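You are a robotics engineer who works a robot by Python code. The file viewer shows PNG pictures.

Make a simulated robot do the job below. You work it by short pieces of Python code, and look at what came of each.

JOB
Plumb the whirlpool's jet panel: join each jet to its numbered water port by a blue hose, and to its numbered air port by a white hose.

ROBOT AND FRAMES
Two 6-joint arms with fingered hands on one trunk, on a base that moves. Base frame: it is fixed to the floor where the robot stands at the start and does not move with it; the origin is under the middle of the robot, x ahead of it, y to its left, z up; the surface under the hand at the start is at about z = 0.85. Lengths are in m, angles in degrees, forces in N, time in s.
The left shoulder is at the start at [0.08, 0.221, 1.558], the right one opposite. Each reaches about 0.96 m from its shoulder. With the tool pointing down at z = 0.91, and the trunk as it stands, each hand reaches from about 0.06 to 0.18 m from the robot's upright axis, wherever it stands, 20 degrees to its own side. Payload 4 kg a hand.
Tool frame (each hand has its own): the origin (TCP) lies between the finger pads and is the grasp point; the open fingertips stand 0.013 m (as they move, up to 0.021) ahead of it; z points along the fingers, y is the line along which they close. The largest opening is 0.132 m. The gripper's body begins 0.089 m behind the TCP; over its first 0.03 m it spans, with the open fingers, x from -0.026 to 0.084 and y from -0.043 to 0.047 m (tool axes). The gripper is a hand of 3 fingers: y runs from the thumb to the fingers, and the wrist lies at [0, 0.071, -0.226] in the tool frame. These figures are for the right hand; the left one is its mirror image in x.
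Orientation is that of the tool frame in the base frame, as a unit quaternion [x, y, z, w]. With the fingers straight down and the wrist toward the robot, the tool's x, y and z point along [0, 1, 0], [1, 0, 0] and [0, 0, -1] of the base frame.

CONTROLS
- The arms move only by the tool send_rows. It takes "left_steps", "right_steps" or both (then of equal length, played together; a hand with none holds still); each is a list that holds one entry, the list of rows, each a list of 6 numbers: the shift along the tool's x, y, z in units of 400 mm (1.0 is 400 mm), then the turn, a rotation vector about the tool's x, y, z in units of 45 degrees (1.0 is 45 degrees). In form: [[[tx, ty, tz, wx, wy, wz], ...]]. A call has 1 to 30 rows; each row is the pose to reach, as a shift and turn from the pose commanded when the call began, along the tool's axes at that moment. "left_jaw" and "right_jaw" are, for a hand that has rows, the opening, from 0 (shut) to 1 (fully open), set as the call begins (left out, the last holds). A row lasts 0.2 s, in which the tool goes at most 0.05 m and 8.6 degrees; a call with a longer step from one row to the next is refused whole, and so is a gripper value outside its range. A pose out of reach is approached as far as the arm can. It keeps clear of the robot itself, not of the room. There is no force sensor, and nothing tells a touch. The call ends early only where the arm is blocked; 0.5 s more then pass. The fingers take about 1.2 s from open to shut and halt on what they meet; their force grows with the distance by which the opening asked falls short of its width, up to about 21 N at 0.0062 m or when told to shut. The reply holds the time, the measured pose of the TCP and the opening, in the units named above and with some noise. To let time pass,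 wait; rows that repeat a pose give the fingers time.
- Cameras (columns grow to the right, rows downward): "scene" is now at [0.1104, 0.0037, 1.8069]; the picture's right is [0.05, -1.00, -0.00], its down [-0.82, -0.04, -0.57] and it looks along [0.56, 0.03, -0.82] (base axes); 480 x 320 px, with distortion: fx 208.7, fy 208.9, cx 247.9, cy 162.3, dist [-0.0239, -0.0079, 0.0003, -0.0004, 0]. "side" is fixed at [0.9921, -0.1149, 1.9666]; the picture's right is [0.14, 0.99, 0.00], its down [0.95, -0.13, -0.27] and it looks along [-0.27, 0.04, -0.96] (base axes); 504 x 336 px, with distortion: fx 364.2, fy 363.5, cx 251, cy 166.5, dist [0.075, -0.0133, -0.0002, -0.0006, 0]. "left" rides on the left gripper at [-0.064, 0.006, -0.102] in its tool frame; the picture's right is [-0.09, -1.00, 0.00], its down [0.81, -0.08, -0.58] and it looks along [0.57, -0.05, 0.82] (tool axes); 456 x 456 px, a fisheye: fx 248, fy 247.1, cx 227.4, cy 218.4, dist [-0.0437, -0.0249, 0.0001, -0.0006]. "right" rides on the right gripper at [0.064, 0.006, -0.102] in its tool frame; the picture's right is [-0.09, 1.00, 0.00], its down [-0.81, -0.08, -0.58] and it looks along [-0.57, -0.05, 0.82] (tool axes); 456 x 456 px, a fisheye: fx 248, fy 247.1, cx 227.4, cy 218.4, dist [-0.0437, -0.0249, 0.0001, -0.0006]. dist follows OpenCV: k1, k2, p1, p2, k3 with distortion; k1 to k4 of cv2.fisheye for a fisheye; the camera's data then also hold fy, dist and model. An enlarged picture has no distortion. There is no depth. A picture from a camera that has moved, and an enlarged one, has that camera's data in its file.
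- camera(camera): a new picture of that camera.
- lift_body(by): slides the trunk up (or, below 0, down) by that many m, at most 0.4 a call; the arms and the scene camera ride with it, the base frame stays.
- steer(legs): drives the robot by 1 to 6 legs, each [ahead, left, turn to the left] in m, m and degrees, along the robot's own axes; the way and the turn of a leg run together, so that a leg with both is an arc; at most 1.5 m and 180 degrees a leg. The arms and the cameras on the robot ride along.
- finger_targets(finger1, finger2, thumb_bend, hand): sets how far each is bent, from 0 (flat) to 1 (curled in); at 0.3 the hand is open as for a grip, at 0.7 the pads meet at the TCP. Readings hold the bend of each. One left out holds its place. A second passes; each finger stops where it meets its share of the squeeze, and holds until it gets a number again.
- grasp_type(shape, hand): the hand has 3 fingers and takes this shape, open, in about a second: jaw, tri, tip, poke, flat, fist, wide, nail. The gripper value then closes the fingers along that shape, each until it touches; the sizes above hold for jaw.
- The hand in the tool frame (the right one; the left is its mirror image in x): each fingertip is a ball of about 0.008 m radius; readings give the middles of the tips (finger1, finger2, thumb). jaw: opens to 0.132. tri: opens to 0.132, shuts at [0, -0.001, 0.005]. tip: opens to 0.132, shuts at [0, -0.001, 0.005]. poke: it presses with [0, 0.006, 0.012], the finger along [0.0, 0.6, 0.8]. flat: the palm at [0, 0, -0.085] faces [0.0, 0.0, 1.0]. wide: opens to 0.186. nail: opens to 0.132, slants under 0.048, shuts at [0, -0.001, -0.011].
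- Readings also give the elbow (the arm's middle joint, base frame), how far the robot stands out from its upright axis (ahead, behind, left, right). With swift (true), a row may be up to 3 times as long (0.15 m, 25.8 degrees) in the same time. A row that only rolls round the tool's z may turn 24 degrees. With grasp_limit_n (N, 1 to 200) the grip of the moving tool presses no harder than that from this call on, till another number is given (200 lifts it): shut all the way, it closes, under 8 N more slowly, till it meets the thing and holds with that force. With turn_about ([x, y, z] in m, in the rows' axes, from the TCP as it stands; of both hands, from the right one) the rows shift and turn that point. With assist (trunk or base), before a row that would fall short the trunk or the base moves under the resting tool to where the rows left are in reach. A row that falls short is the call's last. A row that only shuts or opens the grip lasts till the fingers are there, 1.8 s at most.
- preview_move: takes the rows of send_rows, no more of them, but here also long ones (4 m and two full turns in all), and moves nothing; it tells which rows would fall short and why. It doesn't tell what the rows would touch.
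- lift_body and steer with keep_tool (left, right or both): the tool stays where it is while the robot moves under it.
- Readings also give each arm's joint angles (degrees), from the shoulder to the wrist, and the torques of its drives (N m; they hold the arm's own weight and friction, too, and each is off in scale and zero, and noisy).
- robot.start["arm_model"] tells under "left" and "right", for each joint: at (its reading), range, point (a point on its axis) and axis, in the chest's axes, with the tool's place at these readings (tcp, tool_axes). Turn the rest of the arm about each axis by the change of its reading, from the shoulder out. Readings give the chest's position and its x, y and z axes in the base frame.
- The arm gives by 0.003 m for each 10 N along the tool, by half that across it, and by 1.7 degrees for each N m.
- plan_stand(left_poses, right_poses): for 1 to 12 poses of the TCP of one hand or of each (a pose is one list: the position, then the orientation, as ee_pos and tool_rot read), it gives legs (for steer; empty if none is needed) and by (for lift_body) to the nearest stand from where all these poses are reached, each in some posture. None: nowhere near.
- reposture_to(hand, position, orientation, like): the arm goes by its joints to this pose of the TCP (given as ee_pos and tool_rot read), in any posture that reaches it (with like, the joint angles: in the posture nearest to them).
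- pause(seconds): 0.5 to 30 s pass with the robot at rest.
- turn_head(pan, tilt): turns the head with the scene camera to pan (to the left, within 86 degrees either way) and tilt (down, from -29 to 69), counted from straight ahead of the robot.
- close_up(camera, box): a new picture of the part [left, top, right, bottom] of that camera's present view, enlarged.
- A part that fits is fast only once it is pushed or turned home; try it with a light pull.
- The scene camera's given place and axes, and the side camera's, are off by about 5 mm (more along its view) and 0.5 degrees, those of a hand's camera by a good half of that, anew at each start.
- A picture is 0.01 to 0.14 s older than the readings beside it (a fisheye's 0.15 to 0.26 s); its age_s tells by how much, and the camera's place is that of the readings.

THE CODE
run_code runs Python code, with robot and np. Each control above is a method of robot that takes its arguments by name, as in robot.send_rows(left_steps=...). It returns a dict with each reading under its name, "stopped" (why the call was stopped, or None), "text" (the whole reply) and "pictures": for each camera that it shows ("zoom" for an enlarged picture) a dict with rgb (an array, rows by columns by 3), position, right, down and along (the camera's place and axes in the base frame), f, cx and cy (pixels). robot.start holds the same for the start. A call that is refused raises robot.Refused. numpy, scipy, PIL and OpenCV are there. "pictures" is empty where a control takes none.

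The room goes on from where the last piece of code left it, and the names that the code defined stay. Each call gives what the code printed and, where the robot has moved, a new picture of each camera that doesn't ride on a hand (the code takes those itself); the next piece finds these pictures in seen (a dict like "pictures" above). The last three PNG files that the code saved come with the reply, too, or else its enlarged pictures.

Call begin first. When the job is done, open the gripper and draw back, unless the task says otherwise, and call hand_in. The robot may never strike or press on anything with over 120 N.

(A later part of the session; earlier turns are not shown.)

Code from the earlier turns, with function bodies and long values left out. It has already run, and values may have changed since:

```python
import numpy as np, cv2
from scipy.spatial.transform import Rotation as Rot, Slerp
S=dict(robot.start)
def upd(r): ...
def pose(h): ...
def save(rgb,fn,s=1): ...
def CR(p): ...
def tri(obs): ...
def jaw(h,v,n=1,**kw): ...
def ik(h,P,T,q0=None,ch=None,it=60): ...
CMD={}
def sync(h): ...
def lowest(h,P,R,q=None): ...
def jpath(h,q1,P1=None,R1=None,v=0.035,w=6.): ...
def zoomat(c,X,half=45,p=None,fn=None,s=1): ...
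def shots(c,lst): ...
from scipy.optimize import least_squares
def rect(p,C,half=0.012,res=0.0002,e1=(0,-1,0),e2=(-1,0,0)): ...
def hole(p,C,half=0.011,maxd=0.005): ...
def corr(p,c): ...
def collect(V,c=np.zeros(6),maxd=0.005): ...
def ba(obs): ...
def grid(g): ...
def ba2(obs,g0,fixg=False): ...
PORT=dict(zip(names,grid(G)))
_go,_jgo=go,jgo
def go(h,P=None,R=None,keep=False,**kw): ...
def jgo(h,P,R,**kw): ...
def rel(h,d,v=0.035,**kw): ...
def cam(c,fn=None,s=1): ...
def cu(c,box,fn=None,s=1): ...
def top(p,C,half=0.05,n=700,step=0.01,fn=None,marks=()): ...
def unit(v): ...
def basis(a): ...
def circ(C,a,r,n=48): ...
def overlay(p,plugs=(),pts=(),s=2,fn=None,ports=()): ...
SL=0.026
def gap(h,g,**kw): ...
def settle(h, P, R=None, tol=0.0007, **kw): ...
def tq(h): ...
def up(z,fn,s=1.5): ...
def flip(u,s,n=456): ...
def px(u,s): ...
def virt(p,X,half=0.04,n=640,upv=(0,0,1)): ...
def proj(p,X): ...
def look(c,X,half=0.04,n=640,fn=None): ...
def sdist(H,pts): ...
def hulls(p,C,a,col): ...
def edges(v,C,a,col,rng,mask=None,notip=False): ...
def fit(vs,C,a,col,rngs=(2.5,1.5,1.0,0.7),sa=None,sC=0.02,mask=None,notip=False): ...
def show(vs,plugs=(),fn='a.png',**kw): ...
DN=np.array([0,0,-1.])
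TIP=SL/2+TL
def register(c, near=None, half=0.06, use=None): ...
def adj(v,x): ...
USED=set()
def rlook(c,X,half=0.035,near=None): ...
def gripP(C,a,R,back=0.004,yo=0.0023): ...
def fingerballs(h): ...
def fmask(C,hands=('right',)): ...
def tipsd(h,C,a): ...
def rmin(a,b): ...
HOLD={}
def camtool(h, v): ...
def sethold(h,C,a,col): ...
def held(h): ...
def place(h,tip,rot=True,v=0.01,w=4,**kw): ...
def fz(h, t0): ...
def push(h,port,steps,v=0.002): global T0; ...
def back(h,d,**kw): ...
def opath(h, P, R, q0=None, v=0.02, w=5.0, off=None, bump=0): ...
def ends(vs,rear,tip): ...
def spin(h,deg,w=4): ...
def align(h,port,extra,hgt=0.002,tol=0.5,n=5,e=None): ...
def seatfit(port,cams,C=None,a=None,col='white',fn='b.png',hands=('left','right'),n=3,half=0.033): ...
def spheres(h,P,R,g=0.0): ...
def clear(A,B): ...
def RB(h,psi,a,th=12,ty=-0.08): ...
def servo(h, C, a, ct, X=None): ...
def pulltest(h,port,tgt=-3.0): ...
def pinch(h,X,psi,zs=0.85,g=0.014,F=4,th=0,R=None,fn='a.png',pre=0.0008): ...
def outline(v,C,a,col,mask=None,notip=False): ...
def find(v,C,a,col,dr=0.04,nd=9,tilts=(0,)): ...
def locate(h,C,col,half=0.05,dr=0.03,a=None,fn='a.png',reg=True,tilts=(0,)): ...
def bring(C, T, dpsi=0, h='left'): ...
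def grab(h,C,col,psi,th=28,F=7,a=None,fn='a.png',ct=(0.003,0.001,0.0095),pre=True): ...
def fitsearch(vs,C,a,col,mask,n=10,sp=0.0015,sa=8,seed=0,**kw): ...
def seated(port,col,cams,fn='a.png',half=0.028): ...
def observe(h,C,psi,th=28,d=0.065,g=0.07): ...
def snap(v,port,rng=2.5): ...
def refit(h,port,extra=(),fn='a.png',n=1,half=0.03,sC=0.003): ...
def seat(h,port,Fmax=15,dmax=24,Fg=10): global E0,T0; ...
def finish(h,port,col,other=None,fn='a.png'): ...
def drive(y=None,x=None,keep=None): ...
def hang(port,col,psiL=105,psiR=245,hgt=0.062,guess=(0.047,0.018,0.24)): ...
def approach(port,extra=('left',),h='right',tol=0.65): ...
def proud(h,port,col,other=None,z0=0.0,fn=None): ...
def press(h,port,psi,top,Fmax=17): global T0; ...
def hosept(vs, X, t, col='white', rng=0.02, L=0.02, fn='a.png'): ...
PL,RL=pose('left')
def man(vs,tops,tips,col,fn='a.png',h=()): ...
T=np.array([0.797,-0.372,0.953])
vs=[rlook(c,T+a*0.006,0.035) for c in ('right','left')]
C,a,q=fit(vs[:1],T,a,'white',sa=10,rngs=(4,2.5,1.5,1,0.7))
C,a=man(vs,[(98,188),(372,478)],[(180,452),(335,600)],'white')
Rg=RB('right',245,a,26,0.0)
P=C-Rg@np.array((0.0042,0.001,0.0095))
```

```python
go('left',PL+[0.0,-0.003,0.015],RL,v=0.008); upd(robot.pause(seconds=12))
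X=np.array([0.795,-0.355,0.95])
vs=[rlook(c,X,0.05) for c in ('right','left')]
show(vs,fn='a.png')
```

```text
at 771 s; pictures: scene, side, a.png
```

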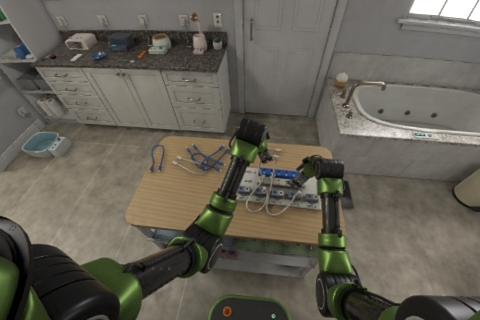

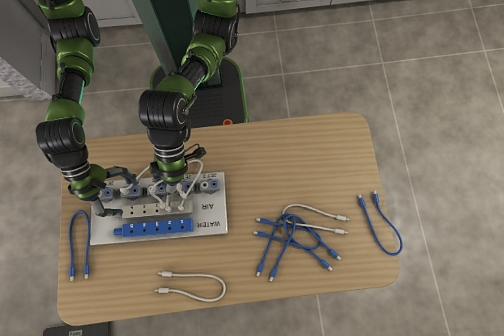

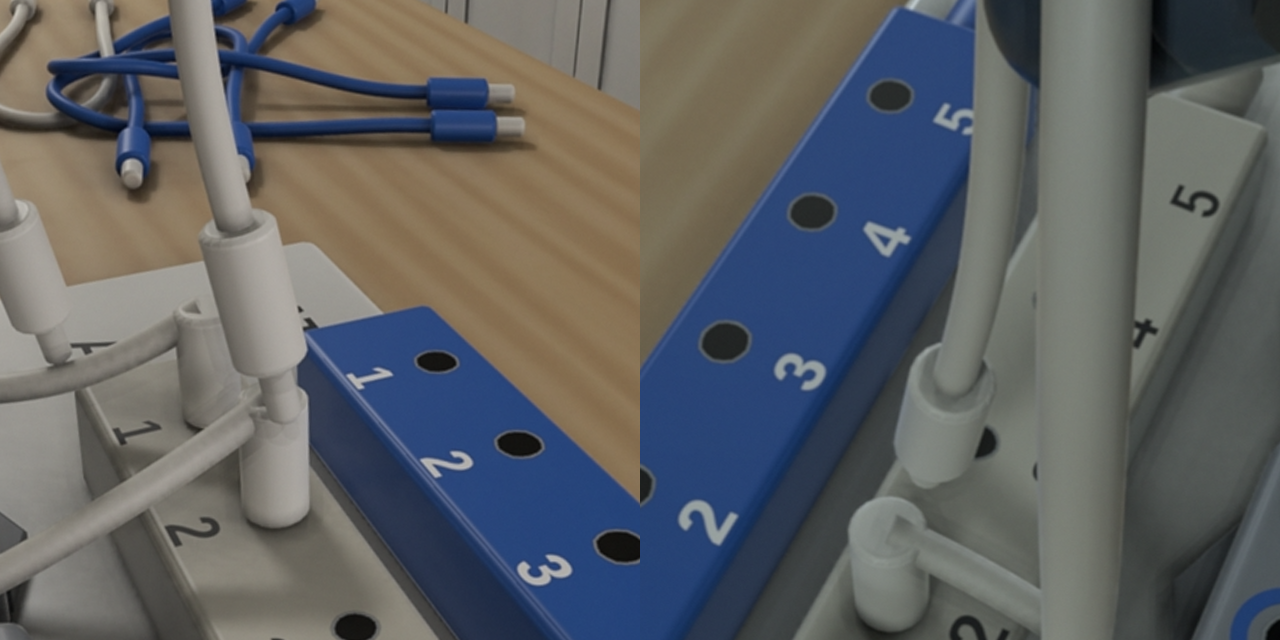

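```python
look('side',[0.77,-0.3,0.92],0.16,900,'b.png')
save(np.hstack([look('left',[0.75,-0.27,0.93],0.12)['rgb'],look('right',[0.76,-0.28,0.97],0.13)['rgb']]),'c.png')
```

```text
at 771 s; pictures: b.png, c.png
```

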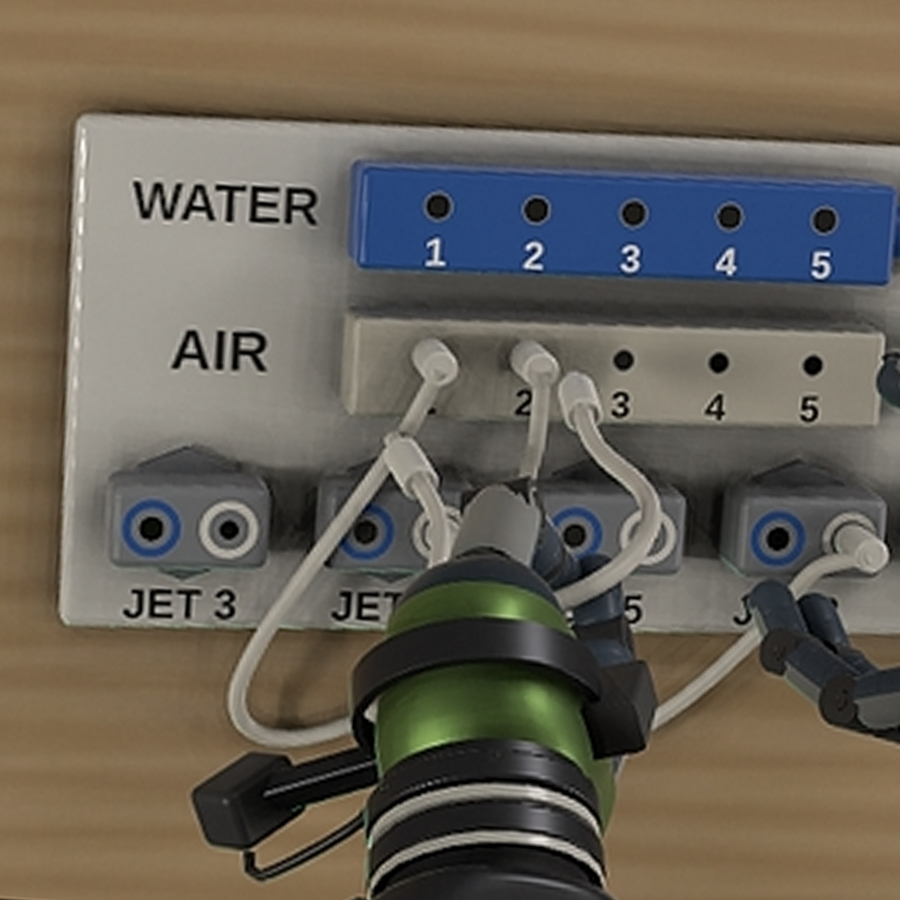

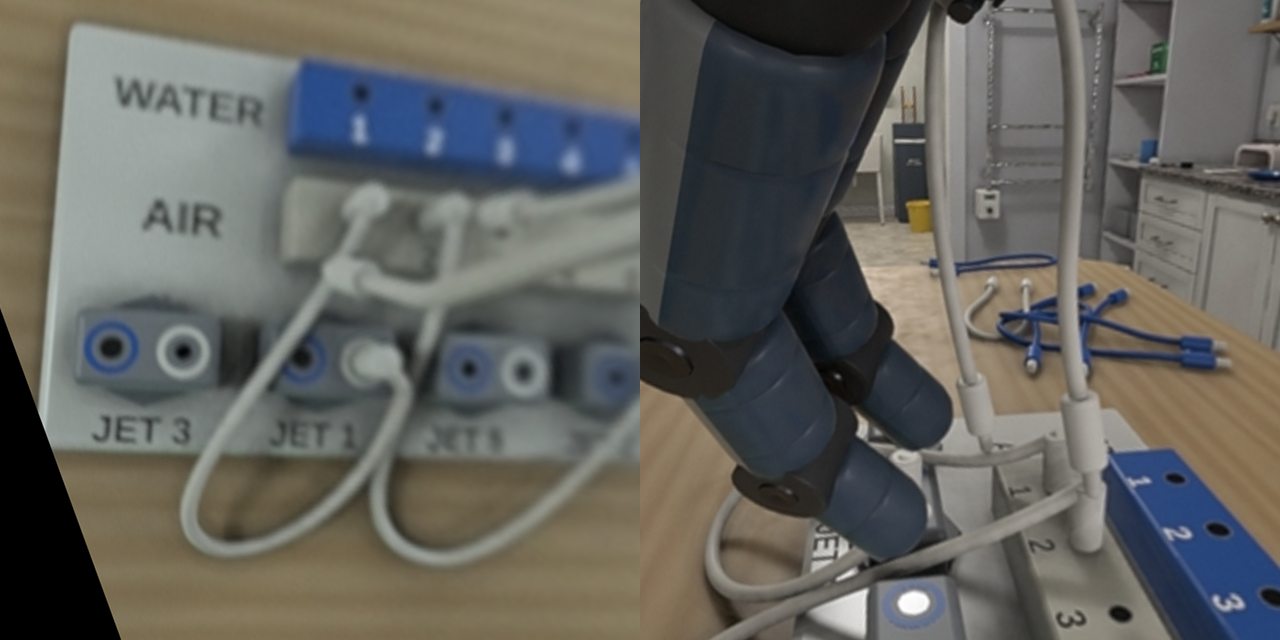

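```python
import time
USED.discard('J3a'); USED.discard('A3')
ims=[]
for sh in ('tri','tip','jaw'):
    upd(robot.grasp_type(shape=sh,hand='right'))
    for g in (0.013,0):
        jaw('right',g/0.132,n=3,grasp_limit_n=10); print(sh,g,S['right_fingertips'],S['right_finger_gap'],[ (k,S[k]) for k in S if 'right' in k and 'bend' in k])
    ims.append(look('right',pose('right')[0],0.04,500)['rgb'])
gap('right',0.07)
save(np.hstack(ims),'a.png')
```

```text
tri 0.013 [[0.0113, 0.0149, 0.0048], [-0.0117, 0.0144, 0.0052], [-0.0001, -0.0157, 0.0043]] 0.0131 [('right_bend', [0.66, 0.66, 0.66])]
tri 0 [[0.0109, 0.0031, 0.0037], [-0.0123, 0.0028, 0.0047], [-0.0002, -0.0035, 0.0011]] 0.0 [('right_bend', [0.72, 0.72, 0.71])]
tip 0.013 [[0.0123, 0.0154, 0.0061], [-0.0118, 0.0144, 0.0064], [-0.0001, -0.0151, 0.004]] 0.0114 [('right_bend', [0.66, 0.66, 0.66])]
tip 0 [[0.0115, 0.0039, 0.0038], [-0.0122, 0.0031, 0.0036], [0.0001, -0.0037, 0.0016]] 0.0 [('right_bend', [0.72, 0.72, 0.72])]
jaw 0.013 [[0.0121, 0.0151, 0.0056], [-0.0117, 0.015, 0.0065], [0.0011, -0.0158, 0.004]] 0.0129 [('right_bend', [0.66, 0.66, 0.66])]
jaw 0 [[0.0122, 0.0031, 0.0041], [-0.012, 0.0029, 0.0042], [0.0005, -0.0028, 0.0032]] 0.0 [('right_bend', [0.72, 0.72, 0.7])]
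at 788 s; pictures: scene, side, a.png
```

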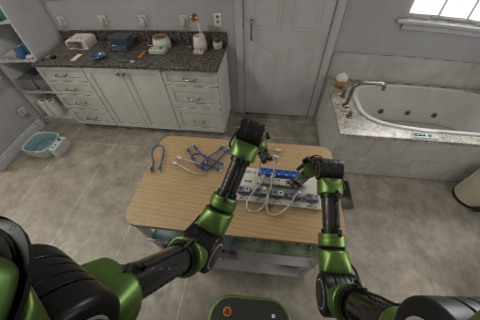

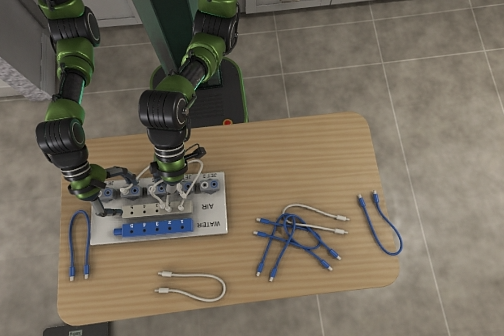

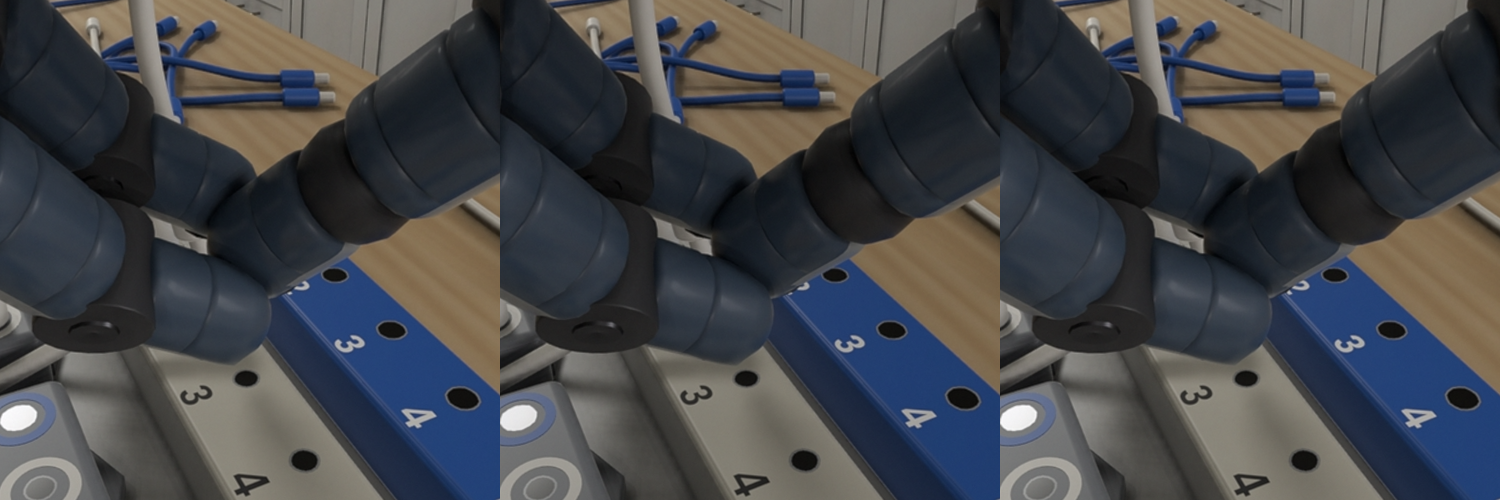

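```python
def loc2(h,C,col,a=None,half=0.05,dr=0.03,fn='a.png',tilts=(-20,-10,0,10,20),other=None):
    a=DN if a is None else a
    v=look(h,C+a*0.006,half); sc,C1,a1=find(v,C,a,col,dr,tilts=tilts)
    v2=look(h,C1+a1*0.006,0.03)
    C2,a2,q=fit([v2],C1,a1,col,sa=12,mask=fmask(C1,(h,))); print('found',round(float(sc),2),C2,a2.round(3),q)
    if fn: show([v,v2],[(C2,a2,col)],fn)
    return C2,a2
C,a=man(vs,[(236,228),(316,386)],[(284,412),(284,478)],'white',fn=None)
T=np.array([0.797,-0.372,0.957]); bring(C,T)
C,a=loc2('right',T,'white',a,0.04,0.02)
```

```text
len 0.036235430681632486 [0.0546 0.0546] [0.2231 0.2231]
[ 0.7915 -0.3393  0.9468] [ 0.167 -0.134 -0.977] [(96, 0.06), (47, 0.11)]
found 0.89 [ 0.7919 -0.3721  0.9574] [ 0.162 -0.1   -0.982] [(95, 0.01)]
at 791 s; pictures: scene, side, a.png
```

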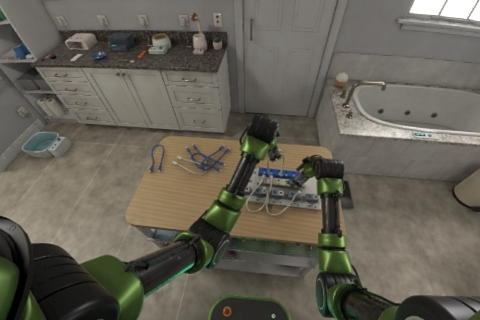

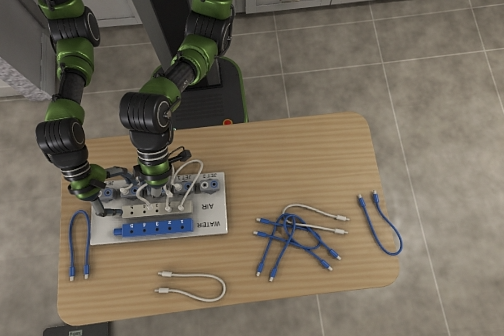

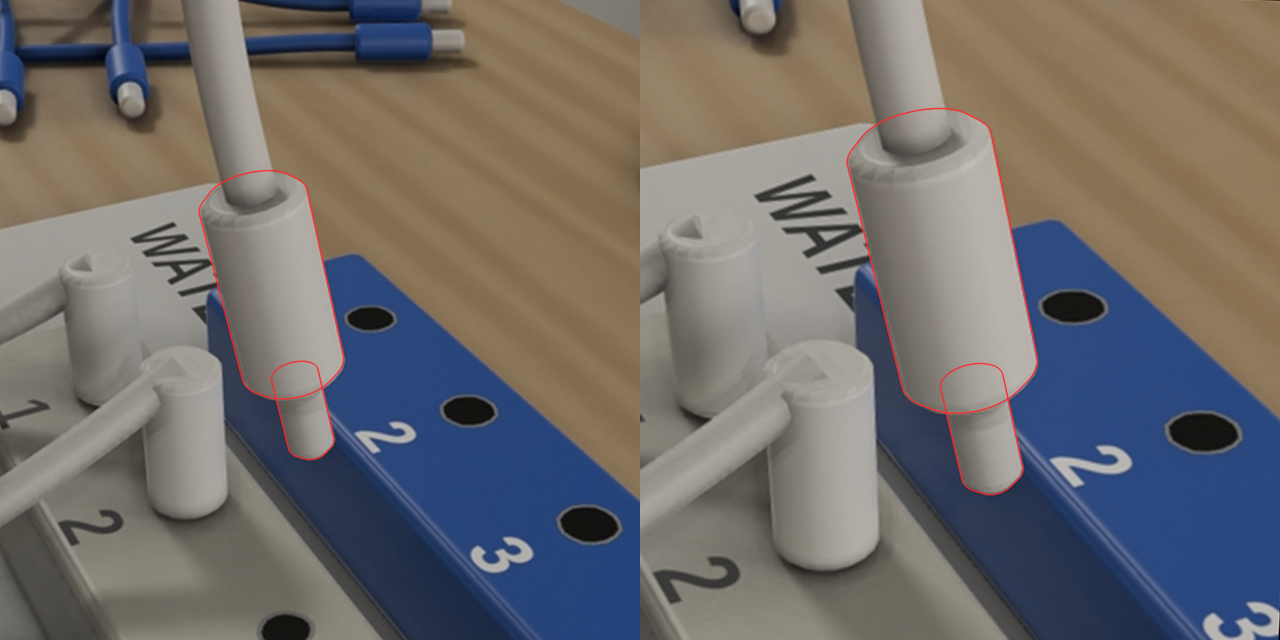

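```python
def ft(h,f1=None,f2=None,t=None):
    kw={k:float(v) for k,v in (('finger1',f1),('finger2',f2),('thumb_bend',t)) if v is not None}
    r=upd(robot.finger_targets(hand=h,**kw)); print('tips',(np.array(S[h+'_fingertips'])*1000).round(1).tolist(),S[h+'_bend'])
def grab2(h,C,a,col,psi,th=26,ah=None,F=8,fn='a.png',ct=(0.003,0.0005,0.009),pre=True,bend=(0.70,0.70,0.71)):
    ah=DN if ah is None else ah; s=1 if h=='right' else -1
    Rg=RB(h,psi,ah,th,0.0); ct=np.array(ct)*[s,1,1]; o='left' if h=='right' else 'right'
    cl=clear(spheres(h,C-Rg@ct,Rg,0.034),spheres(o,*pose(o),S[o+'_finger_gap'])); print('clear',round(cl,3))
    assert cl>0.006
    gap(h,0.034,grasp_limit_n=F)
    if pre:
        go(h,C-Rg@ct+Rg@np.array([s*0.026,0,-0.008]),Rg,v=0.02)
        C,a=loc2(h,C,col,a,0.035,0.012,fn=None,tilts=(-5,0,5))
    go(h,C-Rg@ct,Rg,v=0.008); upd(robot.pause(seconds=0.5))
    for i in range(3):
        v=look(h,C+a*0.006,0.03); C,a,q=fit([v],C,a,col,sa=4,mask=fmask(C,(h,)),rngs=(3,2,1,0.7)); P,R=pose(h); d=C-(P+R@ct)
        print('grip err',(R.T@d*1000).round(1),(R.T@a).round(2),q)
        if np.linalg.norm(d)<0.0015 or i==2: break
        rel(h,d*0.85,v=0.005)
    im0=overlay(v,[(C,a,col)],s=1)
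    gap(h,0.016,grasp_limit_n=F); jaw(h,0.016/0.132,n=2); ft(h,*bend); upd(robot.pause(seconds=1.0)); print(S[h+'_fingertips'])
    v=look(h,C+a*0.006,0.03); P,R=pose(h); t=np.radians(17)
    C,a2,q=fitsearch([v],P+R@np.array([s*0.002,0.001,0.009]),R@unit([s*np.sin(t),-0.1,np.cos(t)]),col,fmask(C,(h,)),n=5,sp=0.001,sa=6,sC=0.002,rngs=(2,1.2,0.7))
    sync(h); sethold(h,C,a2,col); print('hold',(HOLD[h][0]*1000).round(1),HOLD[h][1].round(3),q,tipsd(h,C,a2))
    save(np.hstack([im0,overlay(v,[(C,a2,col)],s=1)]),fn)
grab2('right',C,a,'white',245)
```

```text
clear 0.032
found 0.83 [ 0.7937 -0.3718  0.9566] [ 0.166 -0.09  -0.982] [(96, 0.01)]
grip err [-0.6  1.  -1.8] [ 0.45 -0.18  0.87] [(90, 0.06)]
grip err [ 2.2  1.1 -0.9] [ 0.45 -0.18  0.87] [(88, 0.06)]
grip err [ 1.3  0.7 -1.1] [ 0.45 -0.19  0.88] [(89, 0.05)]
tips [[12.0, 10.6, 6.1], [-12.3, 8.7, 5.5], [0.4, -7.2, 2.7]] [0.68, 0.7, 0.72]
[[0.012, 0.0106, 0.0061], [-0.0123, 0.0087, 0.0055], [0.0004, -0.0072, 0.0027]]
hold [ 2.3 -0.1  9.3] [0.176 0.077 0.981] (16, [(25, 0.16)]) (array([14.8, 16.5,  6.6]), array([-0.6, -5.6, -7.3]))
at 803 s; pictures: scene, side, a.png
```

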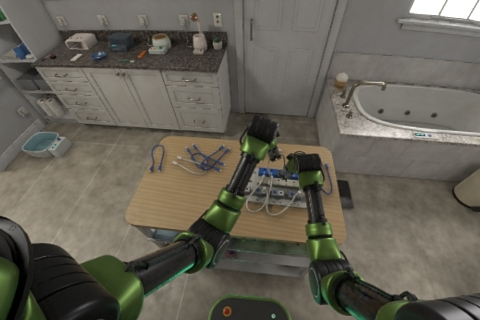

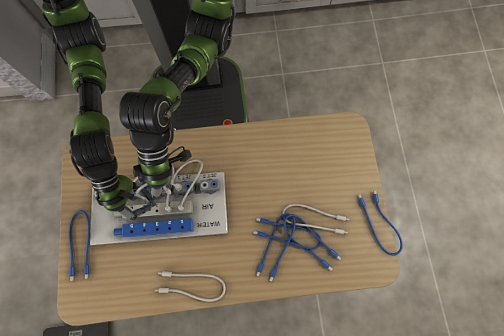

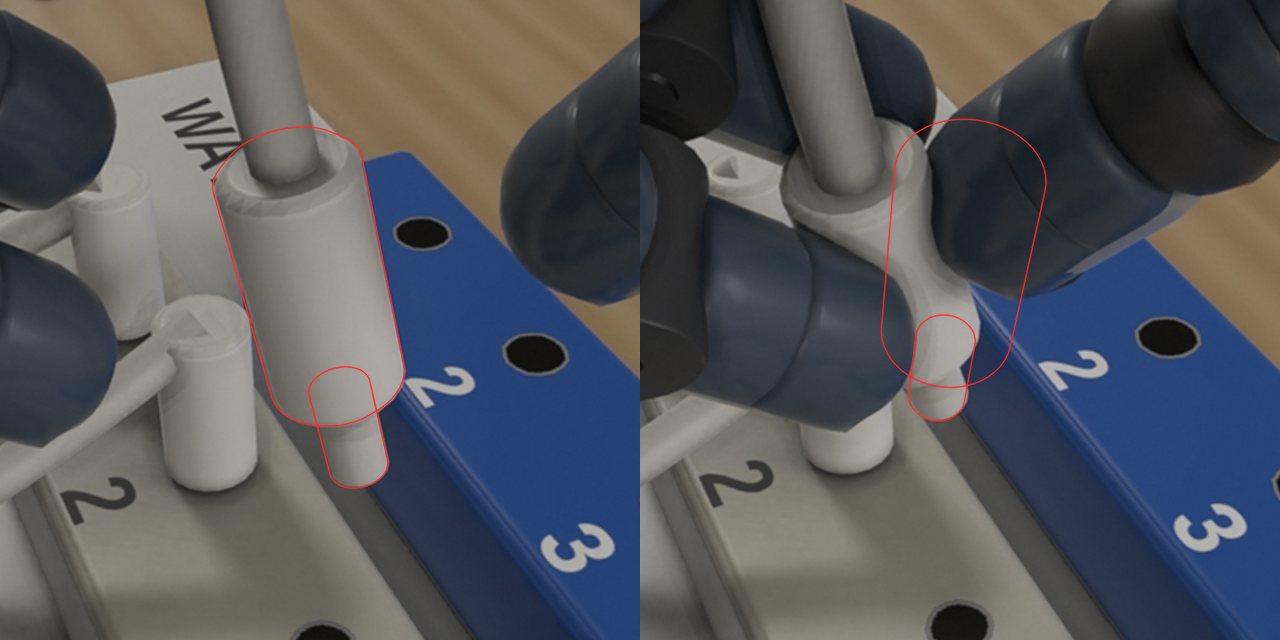

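```python
P,R=pose('right'); v=look('right',P+R@[0.004,0.003,0.015],0.03)
C,a2,q=fitsearch([v],P+R@np.array([0.002,0.004,0.009]),R@unit([0.25,-0.2,0.95]),'white',fmask(C,('right',)),n=5,sp=0.001,sa=6,sC=0.002,rngs=(2,1.2,0.7))
sethold('right',C,a2,'white'); print('hold',(HOLD['right'][0]*1000).round(1),HOLD['right'][1].round(3),q,tipsd('right',C,a2))
show([v,look('left',C,0.03)],[(C,a2,'white')])
```

```text
hold [-0.   5.7 10. ] [ 0.232 -0.162  0.959] (18, [(21, 0.05)]) (array([13.4, 11. , 14. ]), array([-1.8, -7.7, -4.8]))
at 807 s; pictures: a.png
```

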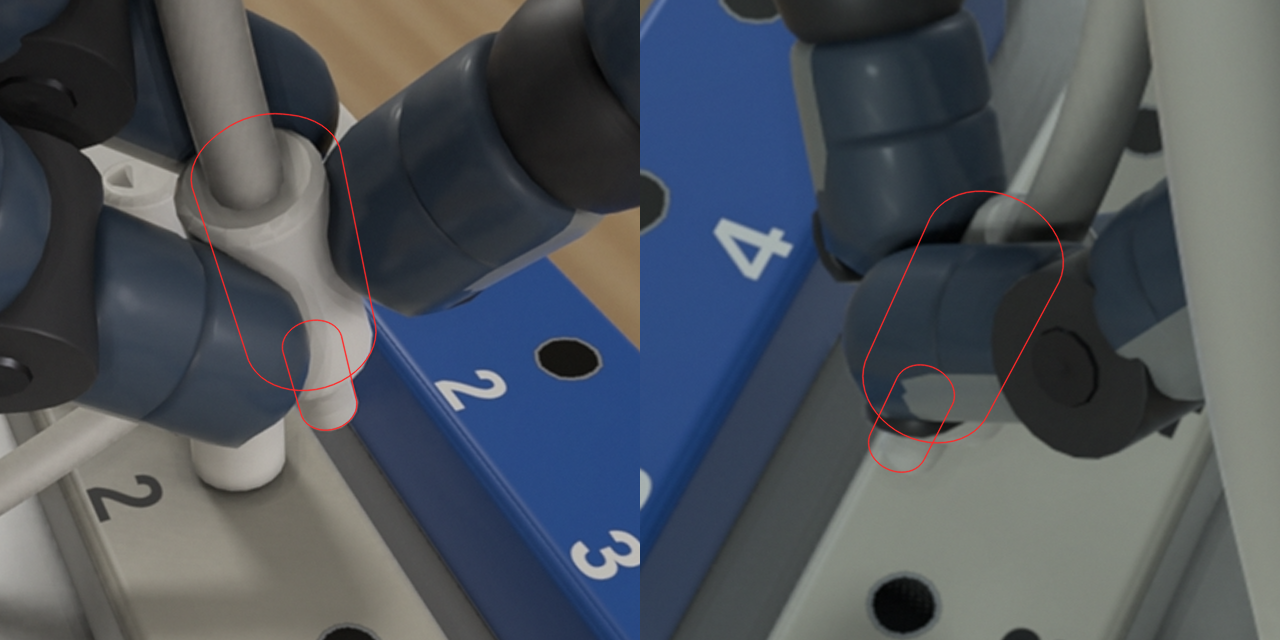

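```python
def clickfit(h,vs,tops,tips,col=None,fn='a.png',port=None,dfin=13.2,sf=0.8):
    C0,a0,c0=held(h); col=col or c0; e1,e2=basis(a0)
    def un(x): return C0+x[:3]/1000,unit(a0+(x[3]*e1+x[4]*e2)/20)
    P,R=pose(h); T=np.array(S[h+'_fingertips'])@R.T+P
    def f(x):
        C,a=un(x); r=[]
        for v,tp,ti in zip(vs,tops,tips):
            mm=v['f']/np.linalg.norm(C-v['position'])/1000
            if tp is not None: r+=list((proj(v,C-a*SL/2)-tp)/mm/0.35)
            if ti is not None: r+=list((proj(v,C+a*TIP)-ti)/mm/0.25)
        r+=list((np.linalg.norm(np.cross(T-C,a),axis=1)*1000-dfin)/sf); r+=list(x[:3]/5)+list(x[3:]/4)
        return np.array(r)
    s=least_squares(f,np.zeros(5)); C,a=un(s.x); sethold(h,C,a,col)
    print('hold',(HOLD[h][0]*1000).round(1),HOLD[h][1].round(3),'a',a.round(3),tipsd(h,C,a),'cost',round(s.cost,1),'' if port is None else ((C+a*TIP-PORT[port])*1000).round(1))
    if fn: show(vs,[(C,a,col)],fn,**({'ports':[port]} if port else {}))
    return C,a
vs=[v,look('left',C,0.03)]
C,a=clickfit('right',vs,[(252,184),None],[(328,410),None])
```

```text
hold [ 1.2  6.2 10.8] [ 0.155 -0.179  0.972] a [ 0.284  0.181 -0.942] (array([12. , 12.6, 14.6]), array([-3.6, -7.6, -5.6])) cost 3.5
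at 807 s; pictures: a.png
```

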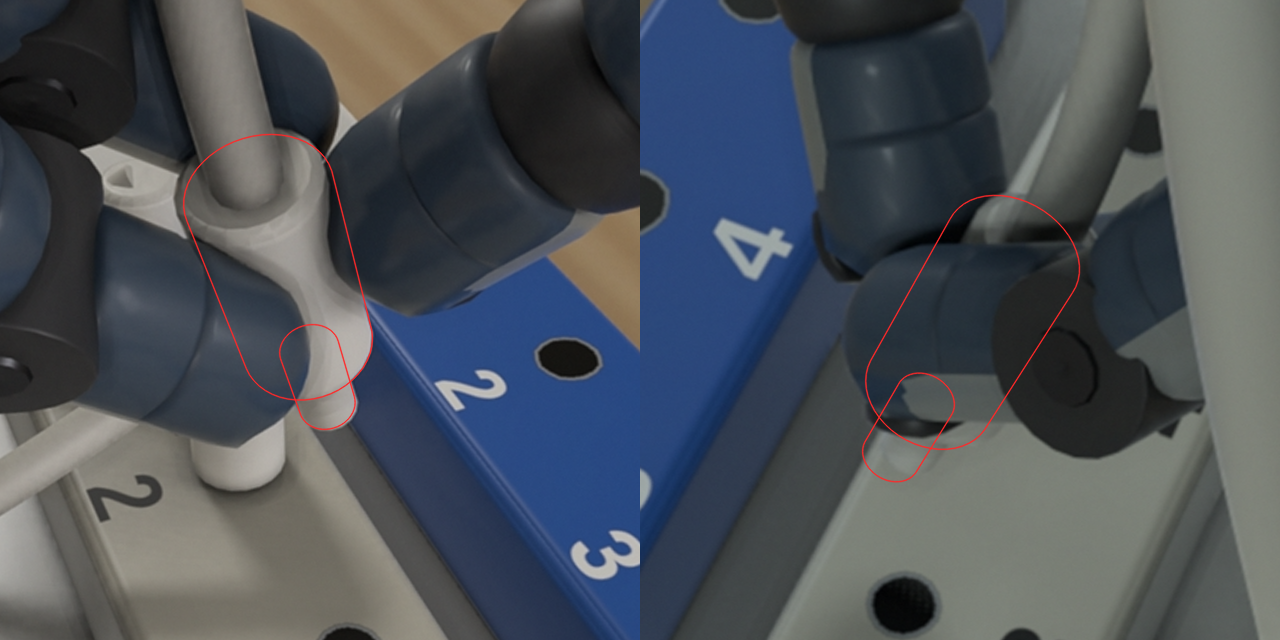

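```python
def fmask2(C,a,h):
    m0=fmask(C,(h,))
    def m(v,P):
        k=m0(v,P)
        if v.get('name')==h:
            T=C-a*SL/2; mm=v['f']/np.linalg.norm(T-v['position'])/1000; t=proj(v,T); d=proj(v,C)-t; d/=np.linalg.norm(d)
            k|=((P-t)@d<1.5*mm)
        return k
    return m
def hfit(h,vs,C,a,col,n=6,sp=0.001,sa=4,sC=0.003):
    for i in range(2):
        C,a,q=fitsearch(vs,C,a,col,fmask2(C,a,h),n=n if i==0 else 1,sp=sp,sa=sa,sC=sC,rngs=(2,1.2,0.7))
    sethold(h,C,a,col); print('hold',(HOLD[h][0]*1000).round(1),HOLD[h][1].round(3),q,tipsd(h,C,a)); return C,a
C,a=hfit('right',[v],C,a,'white')
show(vs,[(C,a,'white')])
```

```text
hold [1.4 6.7 9.7] [ 0.18  -0.207  0.962] (39, [(44, 0.02)]) (array([11.7, 12.7, 15. ]), array([-2.4, -6.9, -4. ]))
at 807 s; pictures: a.png
```

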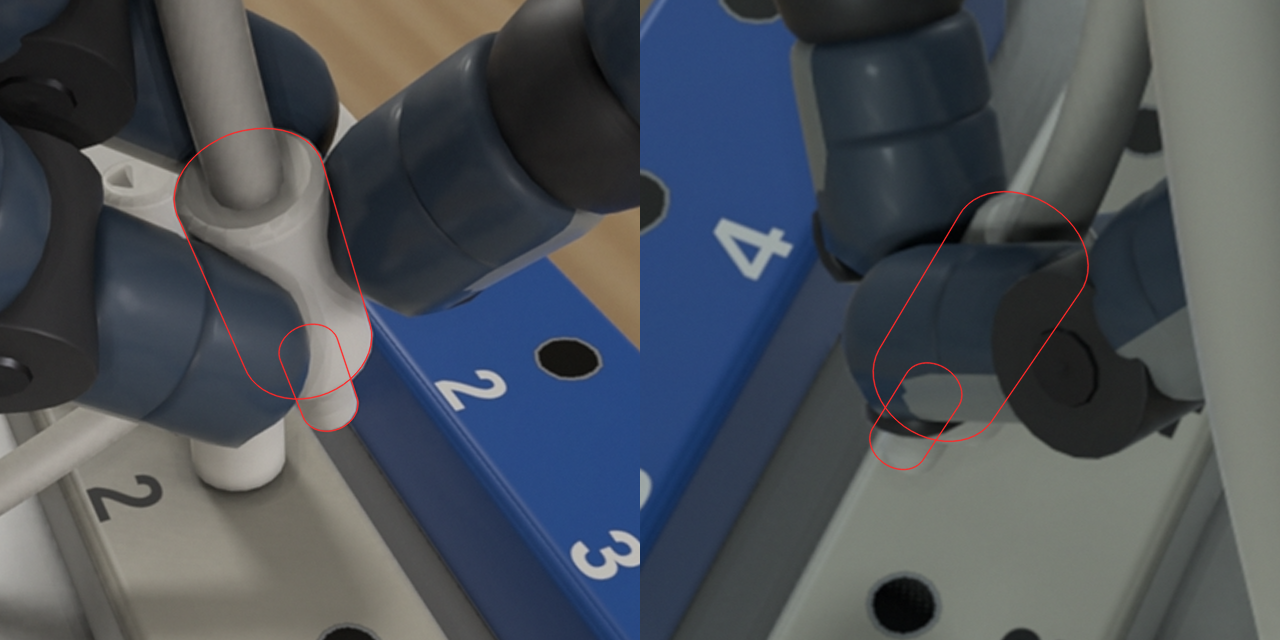

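```python
def refit(h,port,extra=(),fn='a.png',n=1,half=0.03,sC=0.003):
    C,a,col=held(h); X=C+a*0.008; X=X if np.linalg.norm(X-PORT[port])>0.035 else (X*2+PORT[port]+[0,0,0.008])/3
    global VS
    VS=vs=[snap(rlook(c,X,half),port) for c in (h,)+tuple(extra)]
    C,a,q=fitsearch(vs[:1],C,a,col,fmask2(C,a,h),n=max(n,3),sp=0.0007,sa=2,sC=sC,rngs=(2,1.2,0.7))
    if extra: C,a,q=fit(vs,C,a,col,mask=fmask2(C,a,h),sa=3,sC=0.0015,rngs=(1.5,1,0.7))
    sethold(h,C,a,col); e=(C+a*TIP-PORT[port])*1000
    print('tip-port',e.round(1),'a',a.round(3),q,'hold',(HOLD[h][0]*1000).round(1),HOLD[h][1].round(2),[v['snap'] for v in vs])
    if fn: show(vs,[(C,a,col)],fn,ports=[port])
    return e
def inspose(h,port,hgt=0.014):
    P,R=CMD[h]; c,b,col=HOLD[h]; R2=rmin(R@b,DN)@R; return PORT[port]+[0,0,hgt]-R2@(c+b*TIP),R2
P2,R2=inspose('right','A3'); PL,RL=pose('left'); print(PL,R2[:,2],ik('right',P2,R2))
for d in ([0,0,0],[0,0.015,-0.01],[0.01,0.03,-0.015]):
    print(d,clear(spheres('right',P2,R2,0.005),spheres('left',PL+d,RL)))
```

```text
[ 0.7701 -0.3322  1.1034] [-0.1005  0.2549 -0.9617] (array([  -9.9467,   28.7304,    0.    ,   69.8387,   -9.9963,  -70.7392, -138.3329]), np.float64(9.647282005481969e-06))
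[0, 0, 0] 0.010195815411809805
[0, 0.015, -0.01] 0.02588842915126461
[0.01, 0.03, -0.015] 0.03772315923022229
at 807 s; pictures: none, as the robot has not moved
```

```python
go('left',PL+[0.012,0.025,-0.015],RL,v=0.008)
approach('A3'); print(S['right_fingertips'])
```

```text
tip-port [-1.1  1.7 12.5] a [ 0.008 -0.028 -1.   ] (30, [(38, 0.06)]) hold [ 0.1  8.5 11.9] [ 0.2  -0.23  0.95] [([0.1, -0.2], 0.83)]
tip-port [ 0.2 -1.4  7.1] a [ 0.019  0.021 -1.   ] [(39, 0.02), (11, 0.4)] hold [1.5 8.4 9.4] [ 0.17 -0.23  0.96] [([-0.1, 0.0], 0.55), ([-0.7, -0.6], 0.8)]
tip-port [-1.  -5.5  5.8] a [-0.047 -0.127 -0.991] [(48, 0.16), (15, 0.09)] hold [2.1 7.8 5.9] [ 0.33 -0.24  0.91] [([-0.3, -0.1], 0.62), ([-0.4, -0.4], 0.61)]
tip-port [-1.  -3.7  2.5] a [-0.093 -0.305 -0.948] [(59, 0.18), (2, 0.25)] hold [1.6 7.8 7.1] [ 0.49 -0.26  0.83] [([-0.1, -0.2], 0.75), ([-0.6, -0.4], 0.21)]
tip-port [-1.  -4.2  2.9] a [-0.127 -0.482 -0.867] [(59, 0.18), (5, 0.25)] hold [1.8 7.6 8.7] [ 0.65 -0.29  0.7 ] [([-0.1, -0.1], 0.81), ([-0.9, 1.8], 0.23)]
tip-port [1.9 3.  1.2] a [-0.111 -0.482 -0.869] [(36, 0.1), (6, 0.1)] hold [-1.2  7.3 10.6] [ 0.64 -0.31  0.71] [([-0.1, -0.2], 0.78), ([2.5, 1.5], 0.11)]
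aligned False
[[0.0117, 0.0091, 0.005], [-0.0113, 0.0111, 0.0079], [0.0003, -0.0094, 0.005]]
at 823 s; pictures: scene, side, a.png
```

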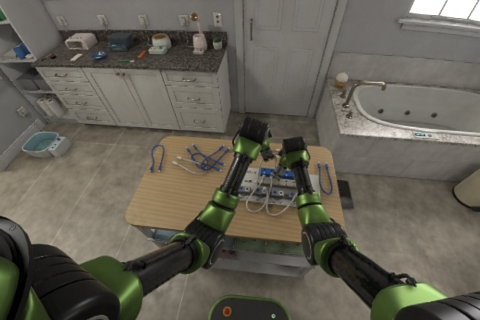

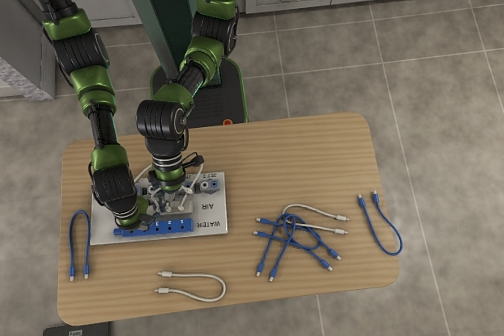

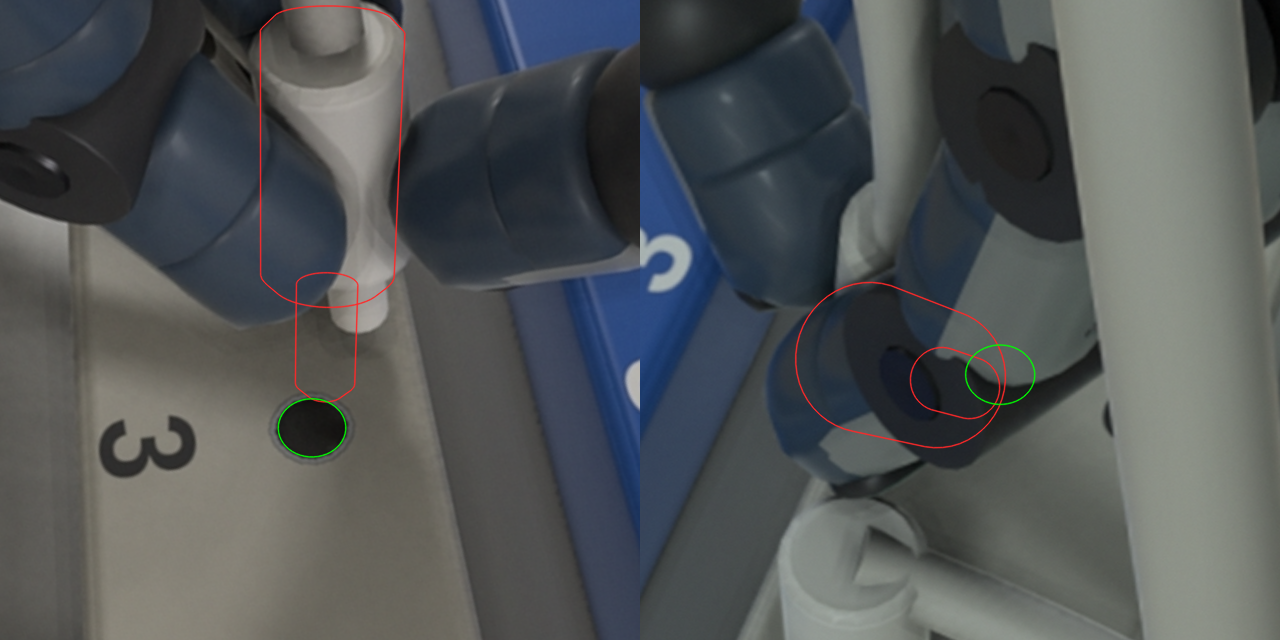

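```python
rel('right',[0,0,0.009],v=0.003)
P,R=pose('right'); v=look('right',P+R@[0.004,0.003,0.015],0.03)
C,a=hfit('right',[v],P+R@np.array([0.0014,0.0067,0.0097]),R@unit([0.18,-0.22,0.96]),'white',n=8)
print(a,(C+a*TIP-PORT['A3'])*1000,S['right_fingertips'])
show([v,look('left',C,0.03)],[(C,a,'white')],ports=['A3'])
```

```text
hold [-1.8  6.4  8.5] [ 0.163 -0.327  0.931] (29, [(44, 0.16)]) (array([14.7, 10.9, 14.2]), array([-1.8, -4.2,  1.7]))
[ 0.1079 -0.0185 -0.994 ] [ 8.7021 14.1417  8.942 ] [[0.0117, 0.0097, 0.006], [-0.0113, 0.0111, 0.0079], [0.0003, -0.0094, 0.005]]
at 829 s; pictures: scene, side, a.png
```

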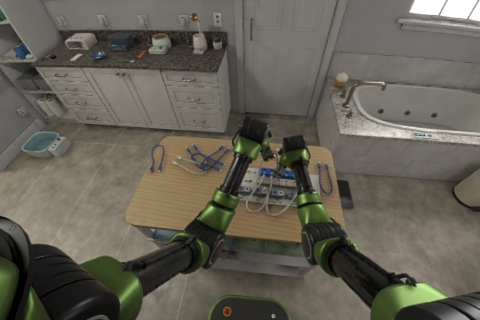

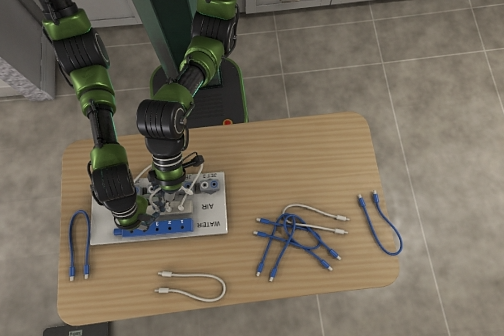

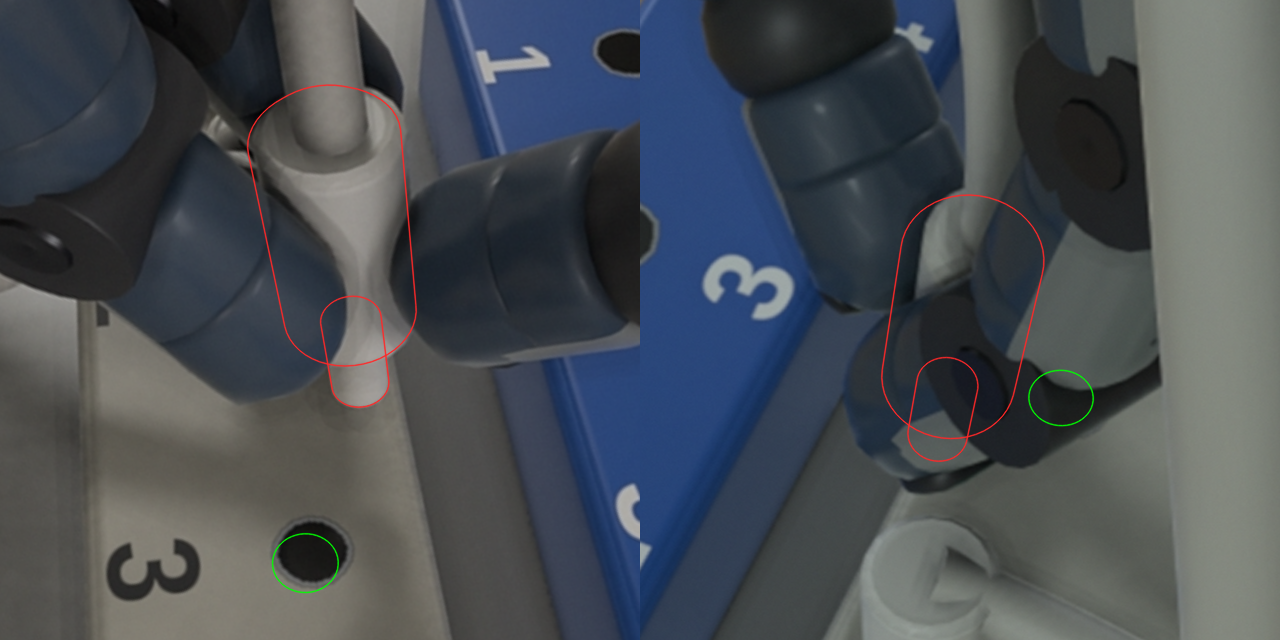

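```python
def refit(h,port,extra=(),fn='a.png',n=3,half=0.032,lim=(0.003,7)):
    global VS
    C0,a0,col=held(h); P,R=pose(h); c,b,_=HOLD[h]
    X=C0+a0*0.006
    v=look(h,X,half)                       # raw view: plug in the hand's own frame
    Cm,am=P+R@c,R@b
    C,a,q=fitsearch([v],Cm,am,col,fmask2(Cm,am,h),n=n,sp=0.0006,sa=1.5,sC=0.0015,rngs=(1.5,1.0,0.7))
    dC=np.linalg.norm(C-Cm); da=np.degrees(np.arccos(min(1,a@am))); ok=dC<lim[0] and da<lim[1]
    if ok: HOLD[h]=(R.T@(C-P),R.T@a,col)
    c,b,_=HOLD[h]
    vr=snap(rlook(h,X,half),port)          # registered view: where the hand is in the panel's frame
    Rv=np.stack([v['right'],v['down'],v['along']],1); p=cam(h)
    x,u=register(h,X); Rr=Rot.from_rotvec(x[3:]); Pt=p['position']+x[:3]+Rr.apply(P-p['position']); Rt=Rr.as_matrix()@R
    C2,a2,q2=fit([vr],Pt+Rt@c,Rt@b,col,mask=fmask2(Pt+Rt@c,Rt@b,h),sa=0.5,sC=0.0005,rngs=(1.0,0.7))
    VS=[vr]+[snap(rlook(o,X,half),port) for o in extra]
    e=(C2+a2*TIP-PORT[port])*1000
    print('tip-port',e.round(1),'a',a2.round(3),q,'OK' if ok else 'REJ',round(dC*1000,1),round(da,1),'hold',(c*1000).round(1),b.round(2),[w['snap'] for w in VS],len(u))
    if fn: show(VS,[(C2,a2,col)],fn,ports=[port])
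    return e,a2
sync('right'); P,R=pose('right'); HOLD['right']=(R.T@(C-P),R.T@a,'white')
P2,R2=inspose('right','A3',0.01); print(R2[:,2],ik('right',P2,R2),clear(spheres('right',P2,R2,0.005),spheres('left',*pose('left'))))
place('right',PORT['A3']+[0,0,0.01],v=0.005)
e,a=refit('right','A3',('left',))
```

```text
[-0.2107  0.3006 -0.9302] (array([  -8.385 ,   32.9603,    0.    ,   62.3103,   -5.7397,  -73.5244, -139.6502]), np.float64(3.51208340144224e-05)) 0.051003437386101635
tip-port [-1.5  0.5 10.7] a [-0.034  0.027 -0.999] (33, [(41, 0.07)]) OK 0.5 2.8 hold [-2.1  4.7  8.5] [ 0.16 -0.28  0.95] [([-0.1, -0.2], 0.77), ([-0.5, -0.4], 0.75)] 10
at 834 s; pictures: scene, side, a.png
```

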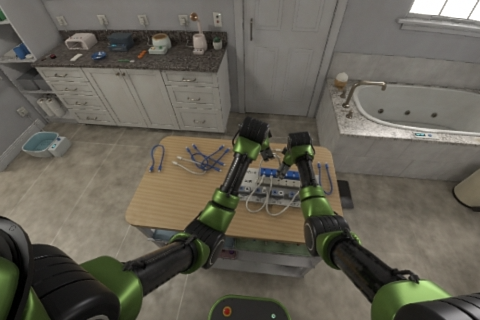

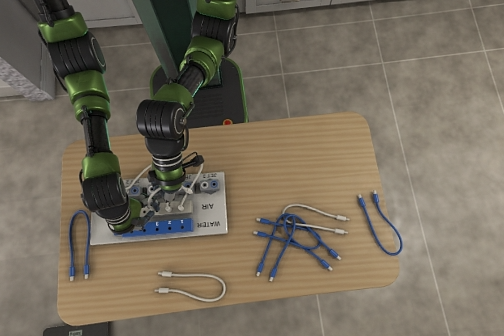

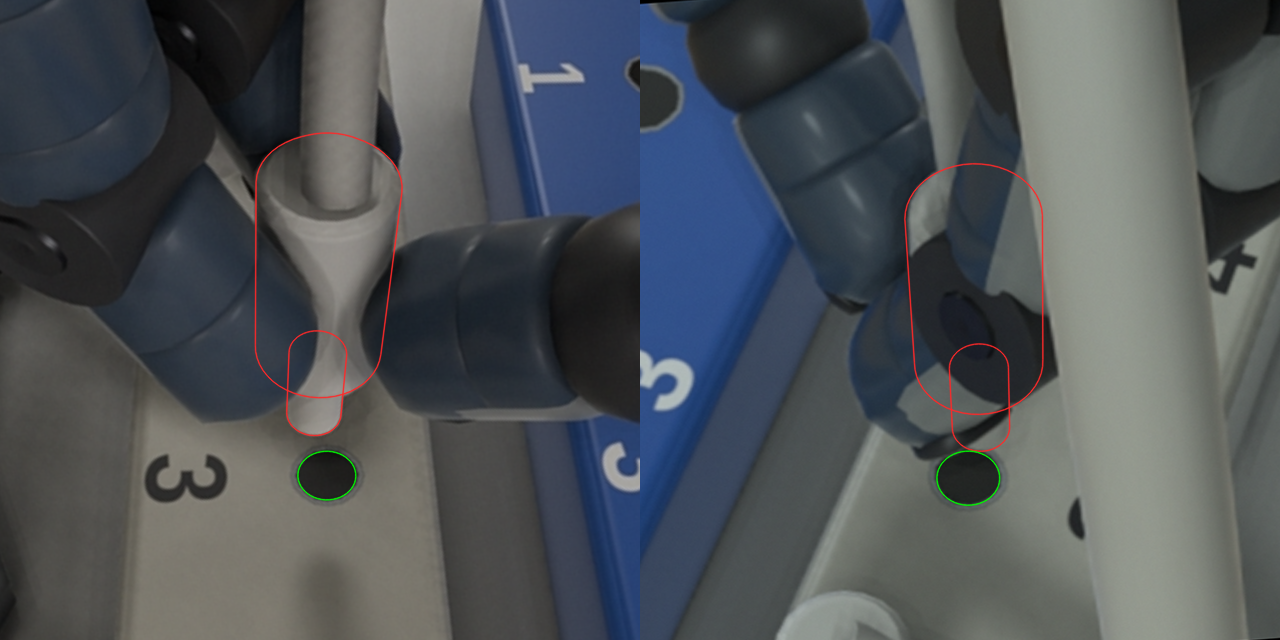

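```python
def corr(h,e,a,hgt,rot=True,gain=1.0):
    P,R=CMD[h]; c,b,col=HOLD[h]; t=c+b*TIP; tip=P+R@t
    R2=rmin(a,DN)@R if rot else R
    d=-np.array(e)/1000*[gain,gain,1]+[0,0,hgt]
    return _go(h,tip+d-R2@t,R2,v=0.004,w=3,about=t)
corr('right',e,a,0.006); e,a=refit('right','A3',('left',),fn=None)
corr('right',e,a,0.003,rot=False); e,a=refit('right','A3',('left',))
```

```text
Traceback (most recent call last):
  File "code137", line 6, in <module>
    corr('right',e,a,0.006); e,a=refit('right','A3',('left',),fn=None)
                                 ~~~~~^^^^^^^^^^^^^^^^^^^^^^^^^^^^^^^^
  File "code136", line 5, in refit
    v=look(h,X,half)                       # raw view: plug in the hand's own frame
  File "code30", line 16, in look
    p=cam(c); X=np.array(X,float); v=virt(p,X,half,16)
  File "code17", line 10, in cam
    def cam(c,fn=None,s=1): return corr(_cam(c,fn,s),CC.get(c,np.zeros(6)))
                                   ~~~~^^^^^^^^^^^^^^^^^^^^^^^^^^^^^^^^^^^^
TypeError: corr() missing 2 required positional arguments: 'a' and 'hgt'
at 835 s; pictures: scene, side
```

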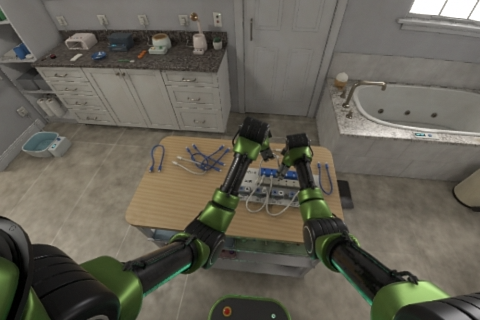

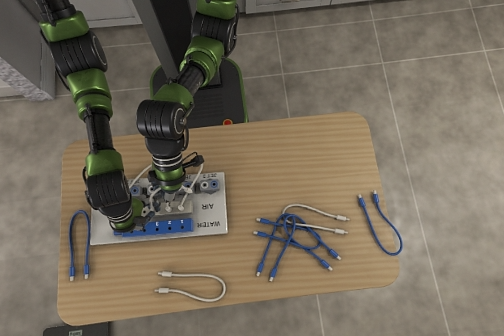

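```python
nudge=corr
def corr(p,c):
    q=dict(p); R=CR(p); q['position']=np.array(p['position'])+R@c[:3]; R2=R@Rot.from_rotvec(c[3:]).as_matrix()
    q['right'],q['down'],q['along']=R2.T; return q
e,a=refit('right','A3',('left',),fn=None)
nudge('right',e,a,0.003,rot=False); e,a=refit('right','A3',('left',))
```

```text
tip-port [ 0.2 -0.6  6.2] a [-0.01  -0.024 -1.   ] (32, [(41, 0.07)]) OK 2.4 1.4 hold [0.3 4.6 8. ] [ 0.18 -0.29  0.94] [([-0.1, -0.1], 0.55), ([-0.6, -0.4], 0.64)] 8
tip-port [ 0.1 -0.6  4.6] a [-0.003 -0.031 -1.   ] (29, [(38, 0.07)]) OK 1.7 0.5 hold [-1.3  5.   8.2] [ 0.18 -0.3   0.94] [([-0.1, 0.0], 0.51), ([-0.6, -0.4], 0.65)] 8
at 836 s; pictures: scene, side, a.png
```

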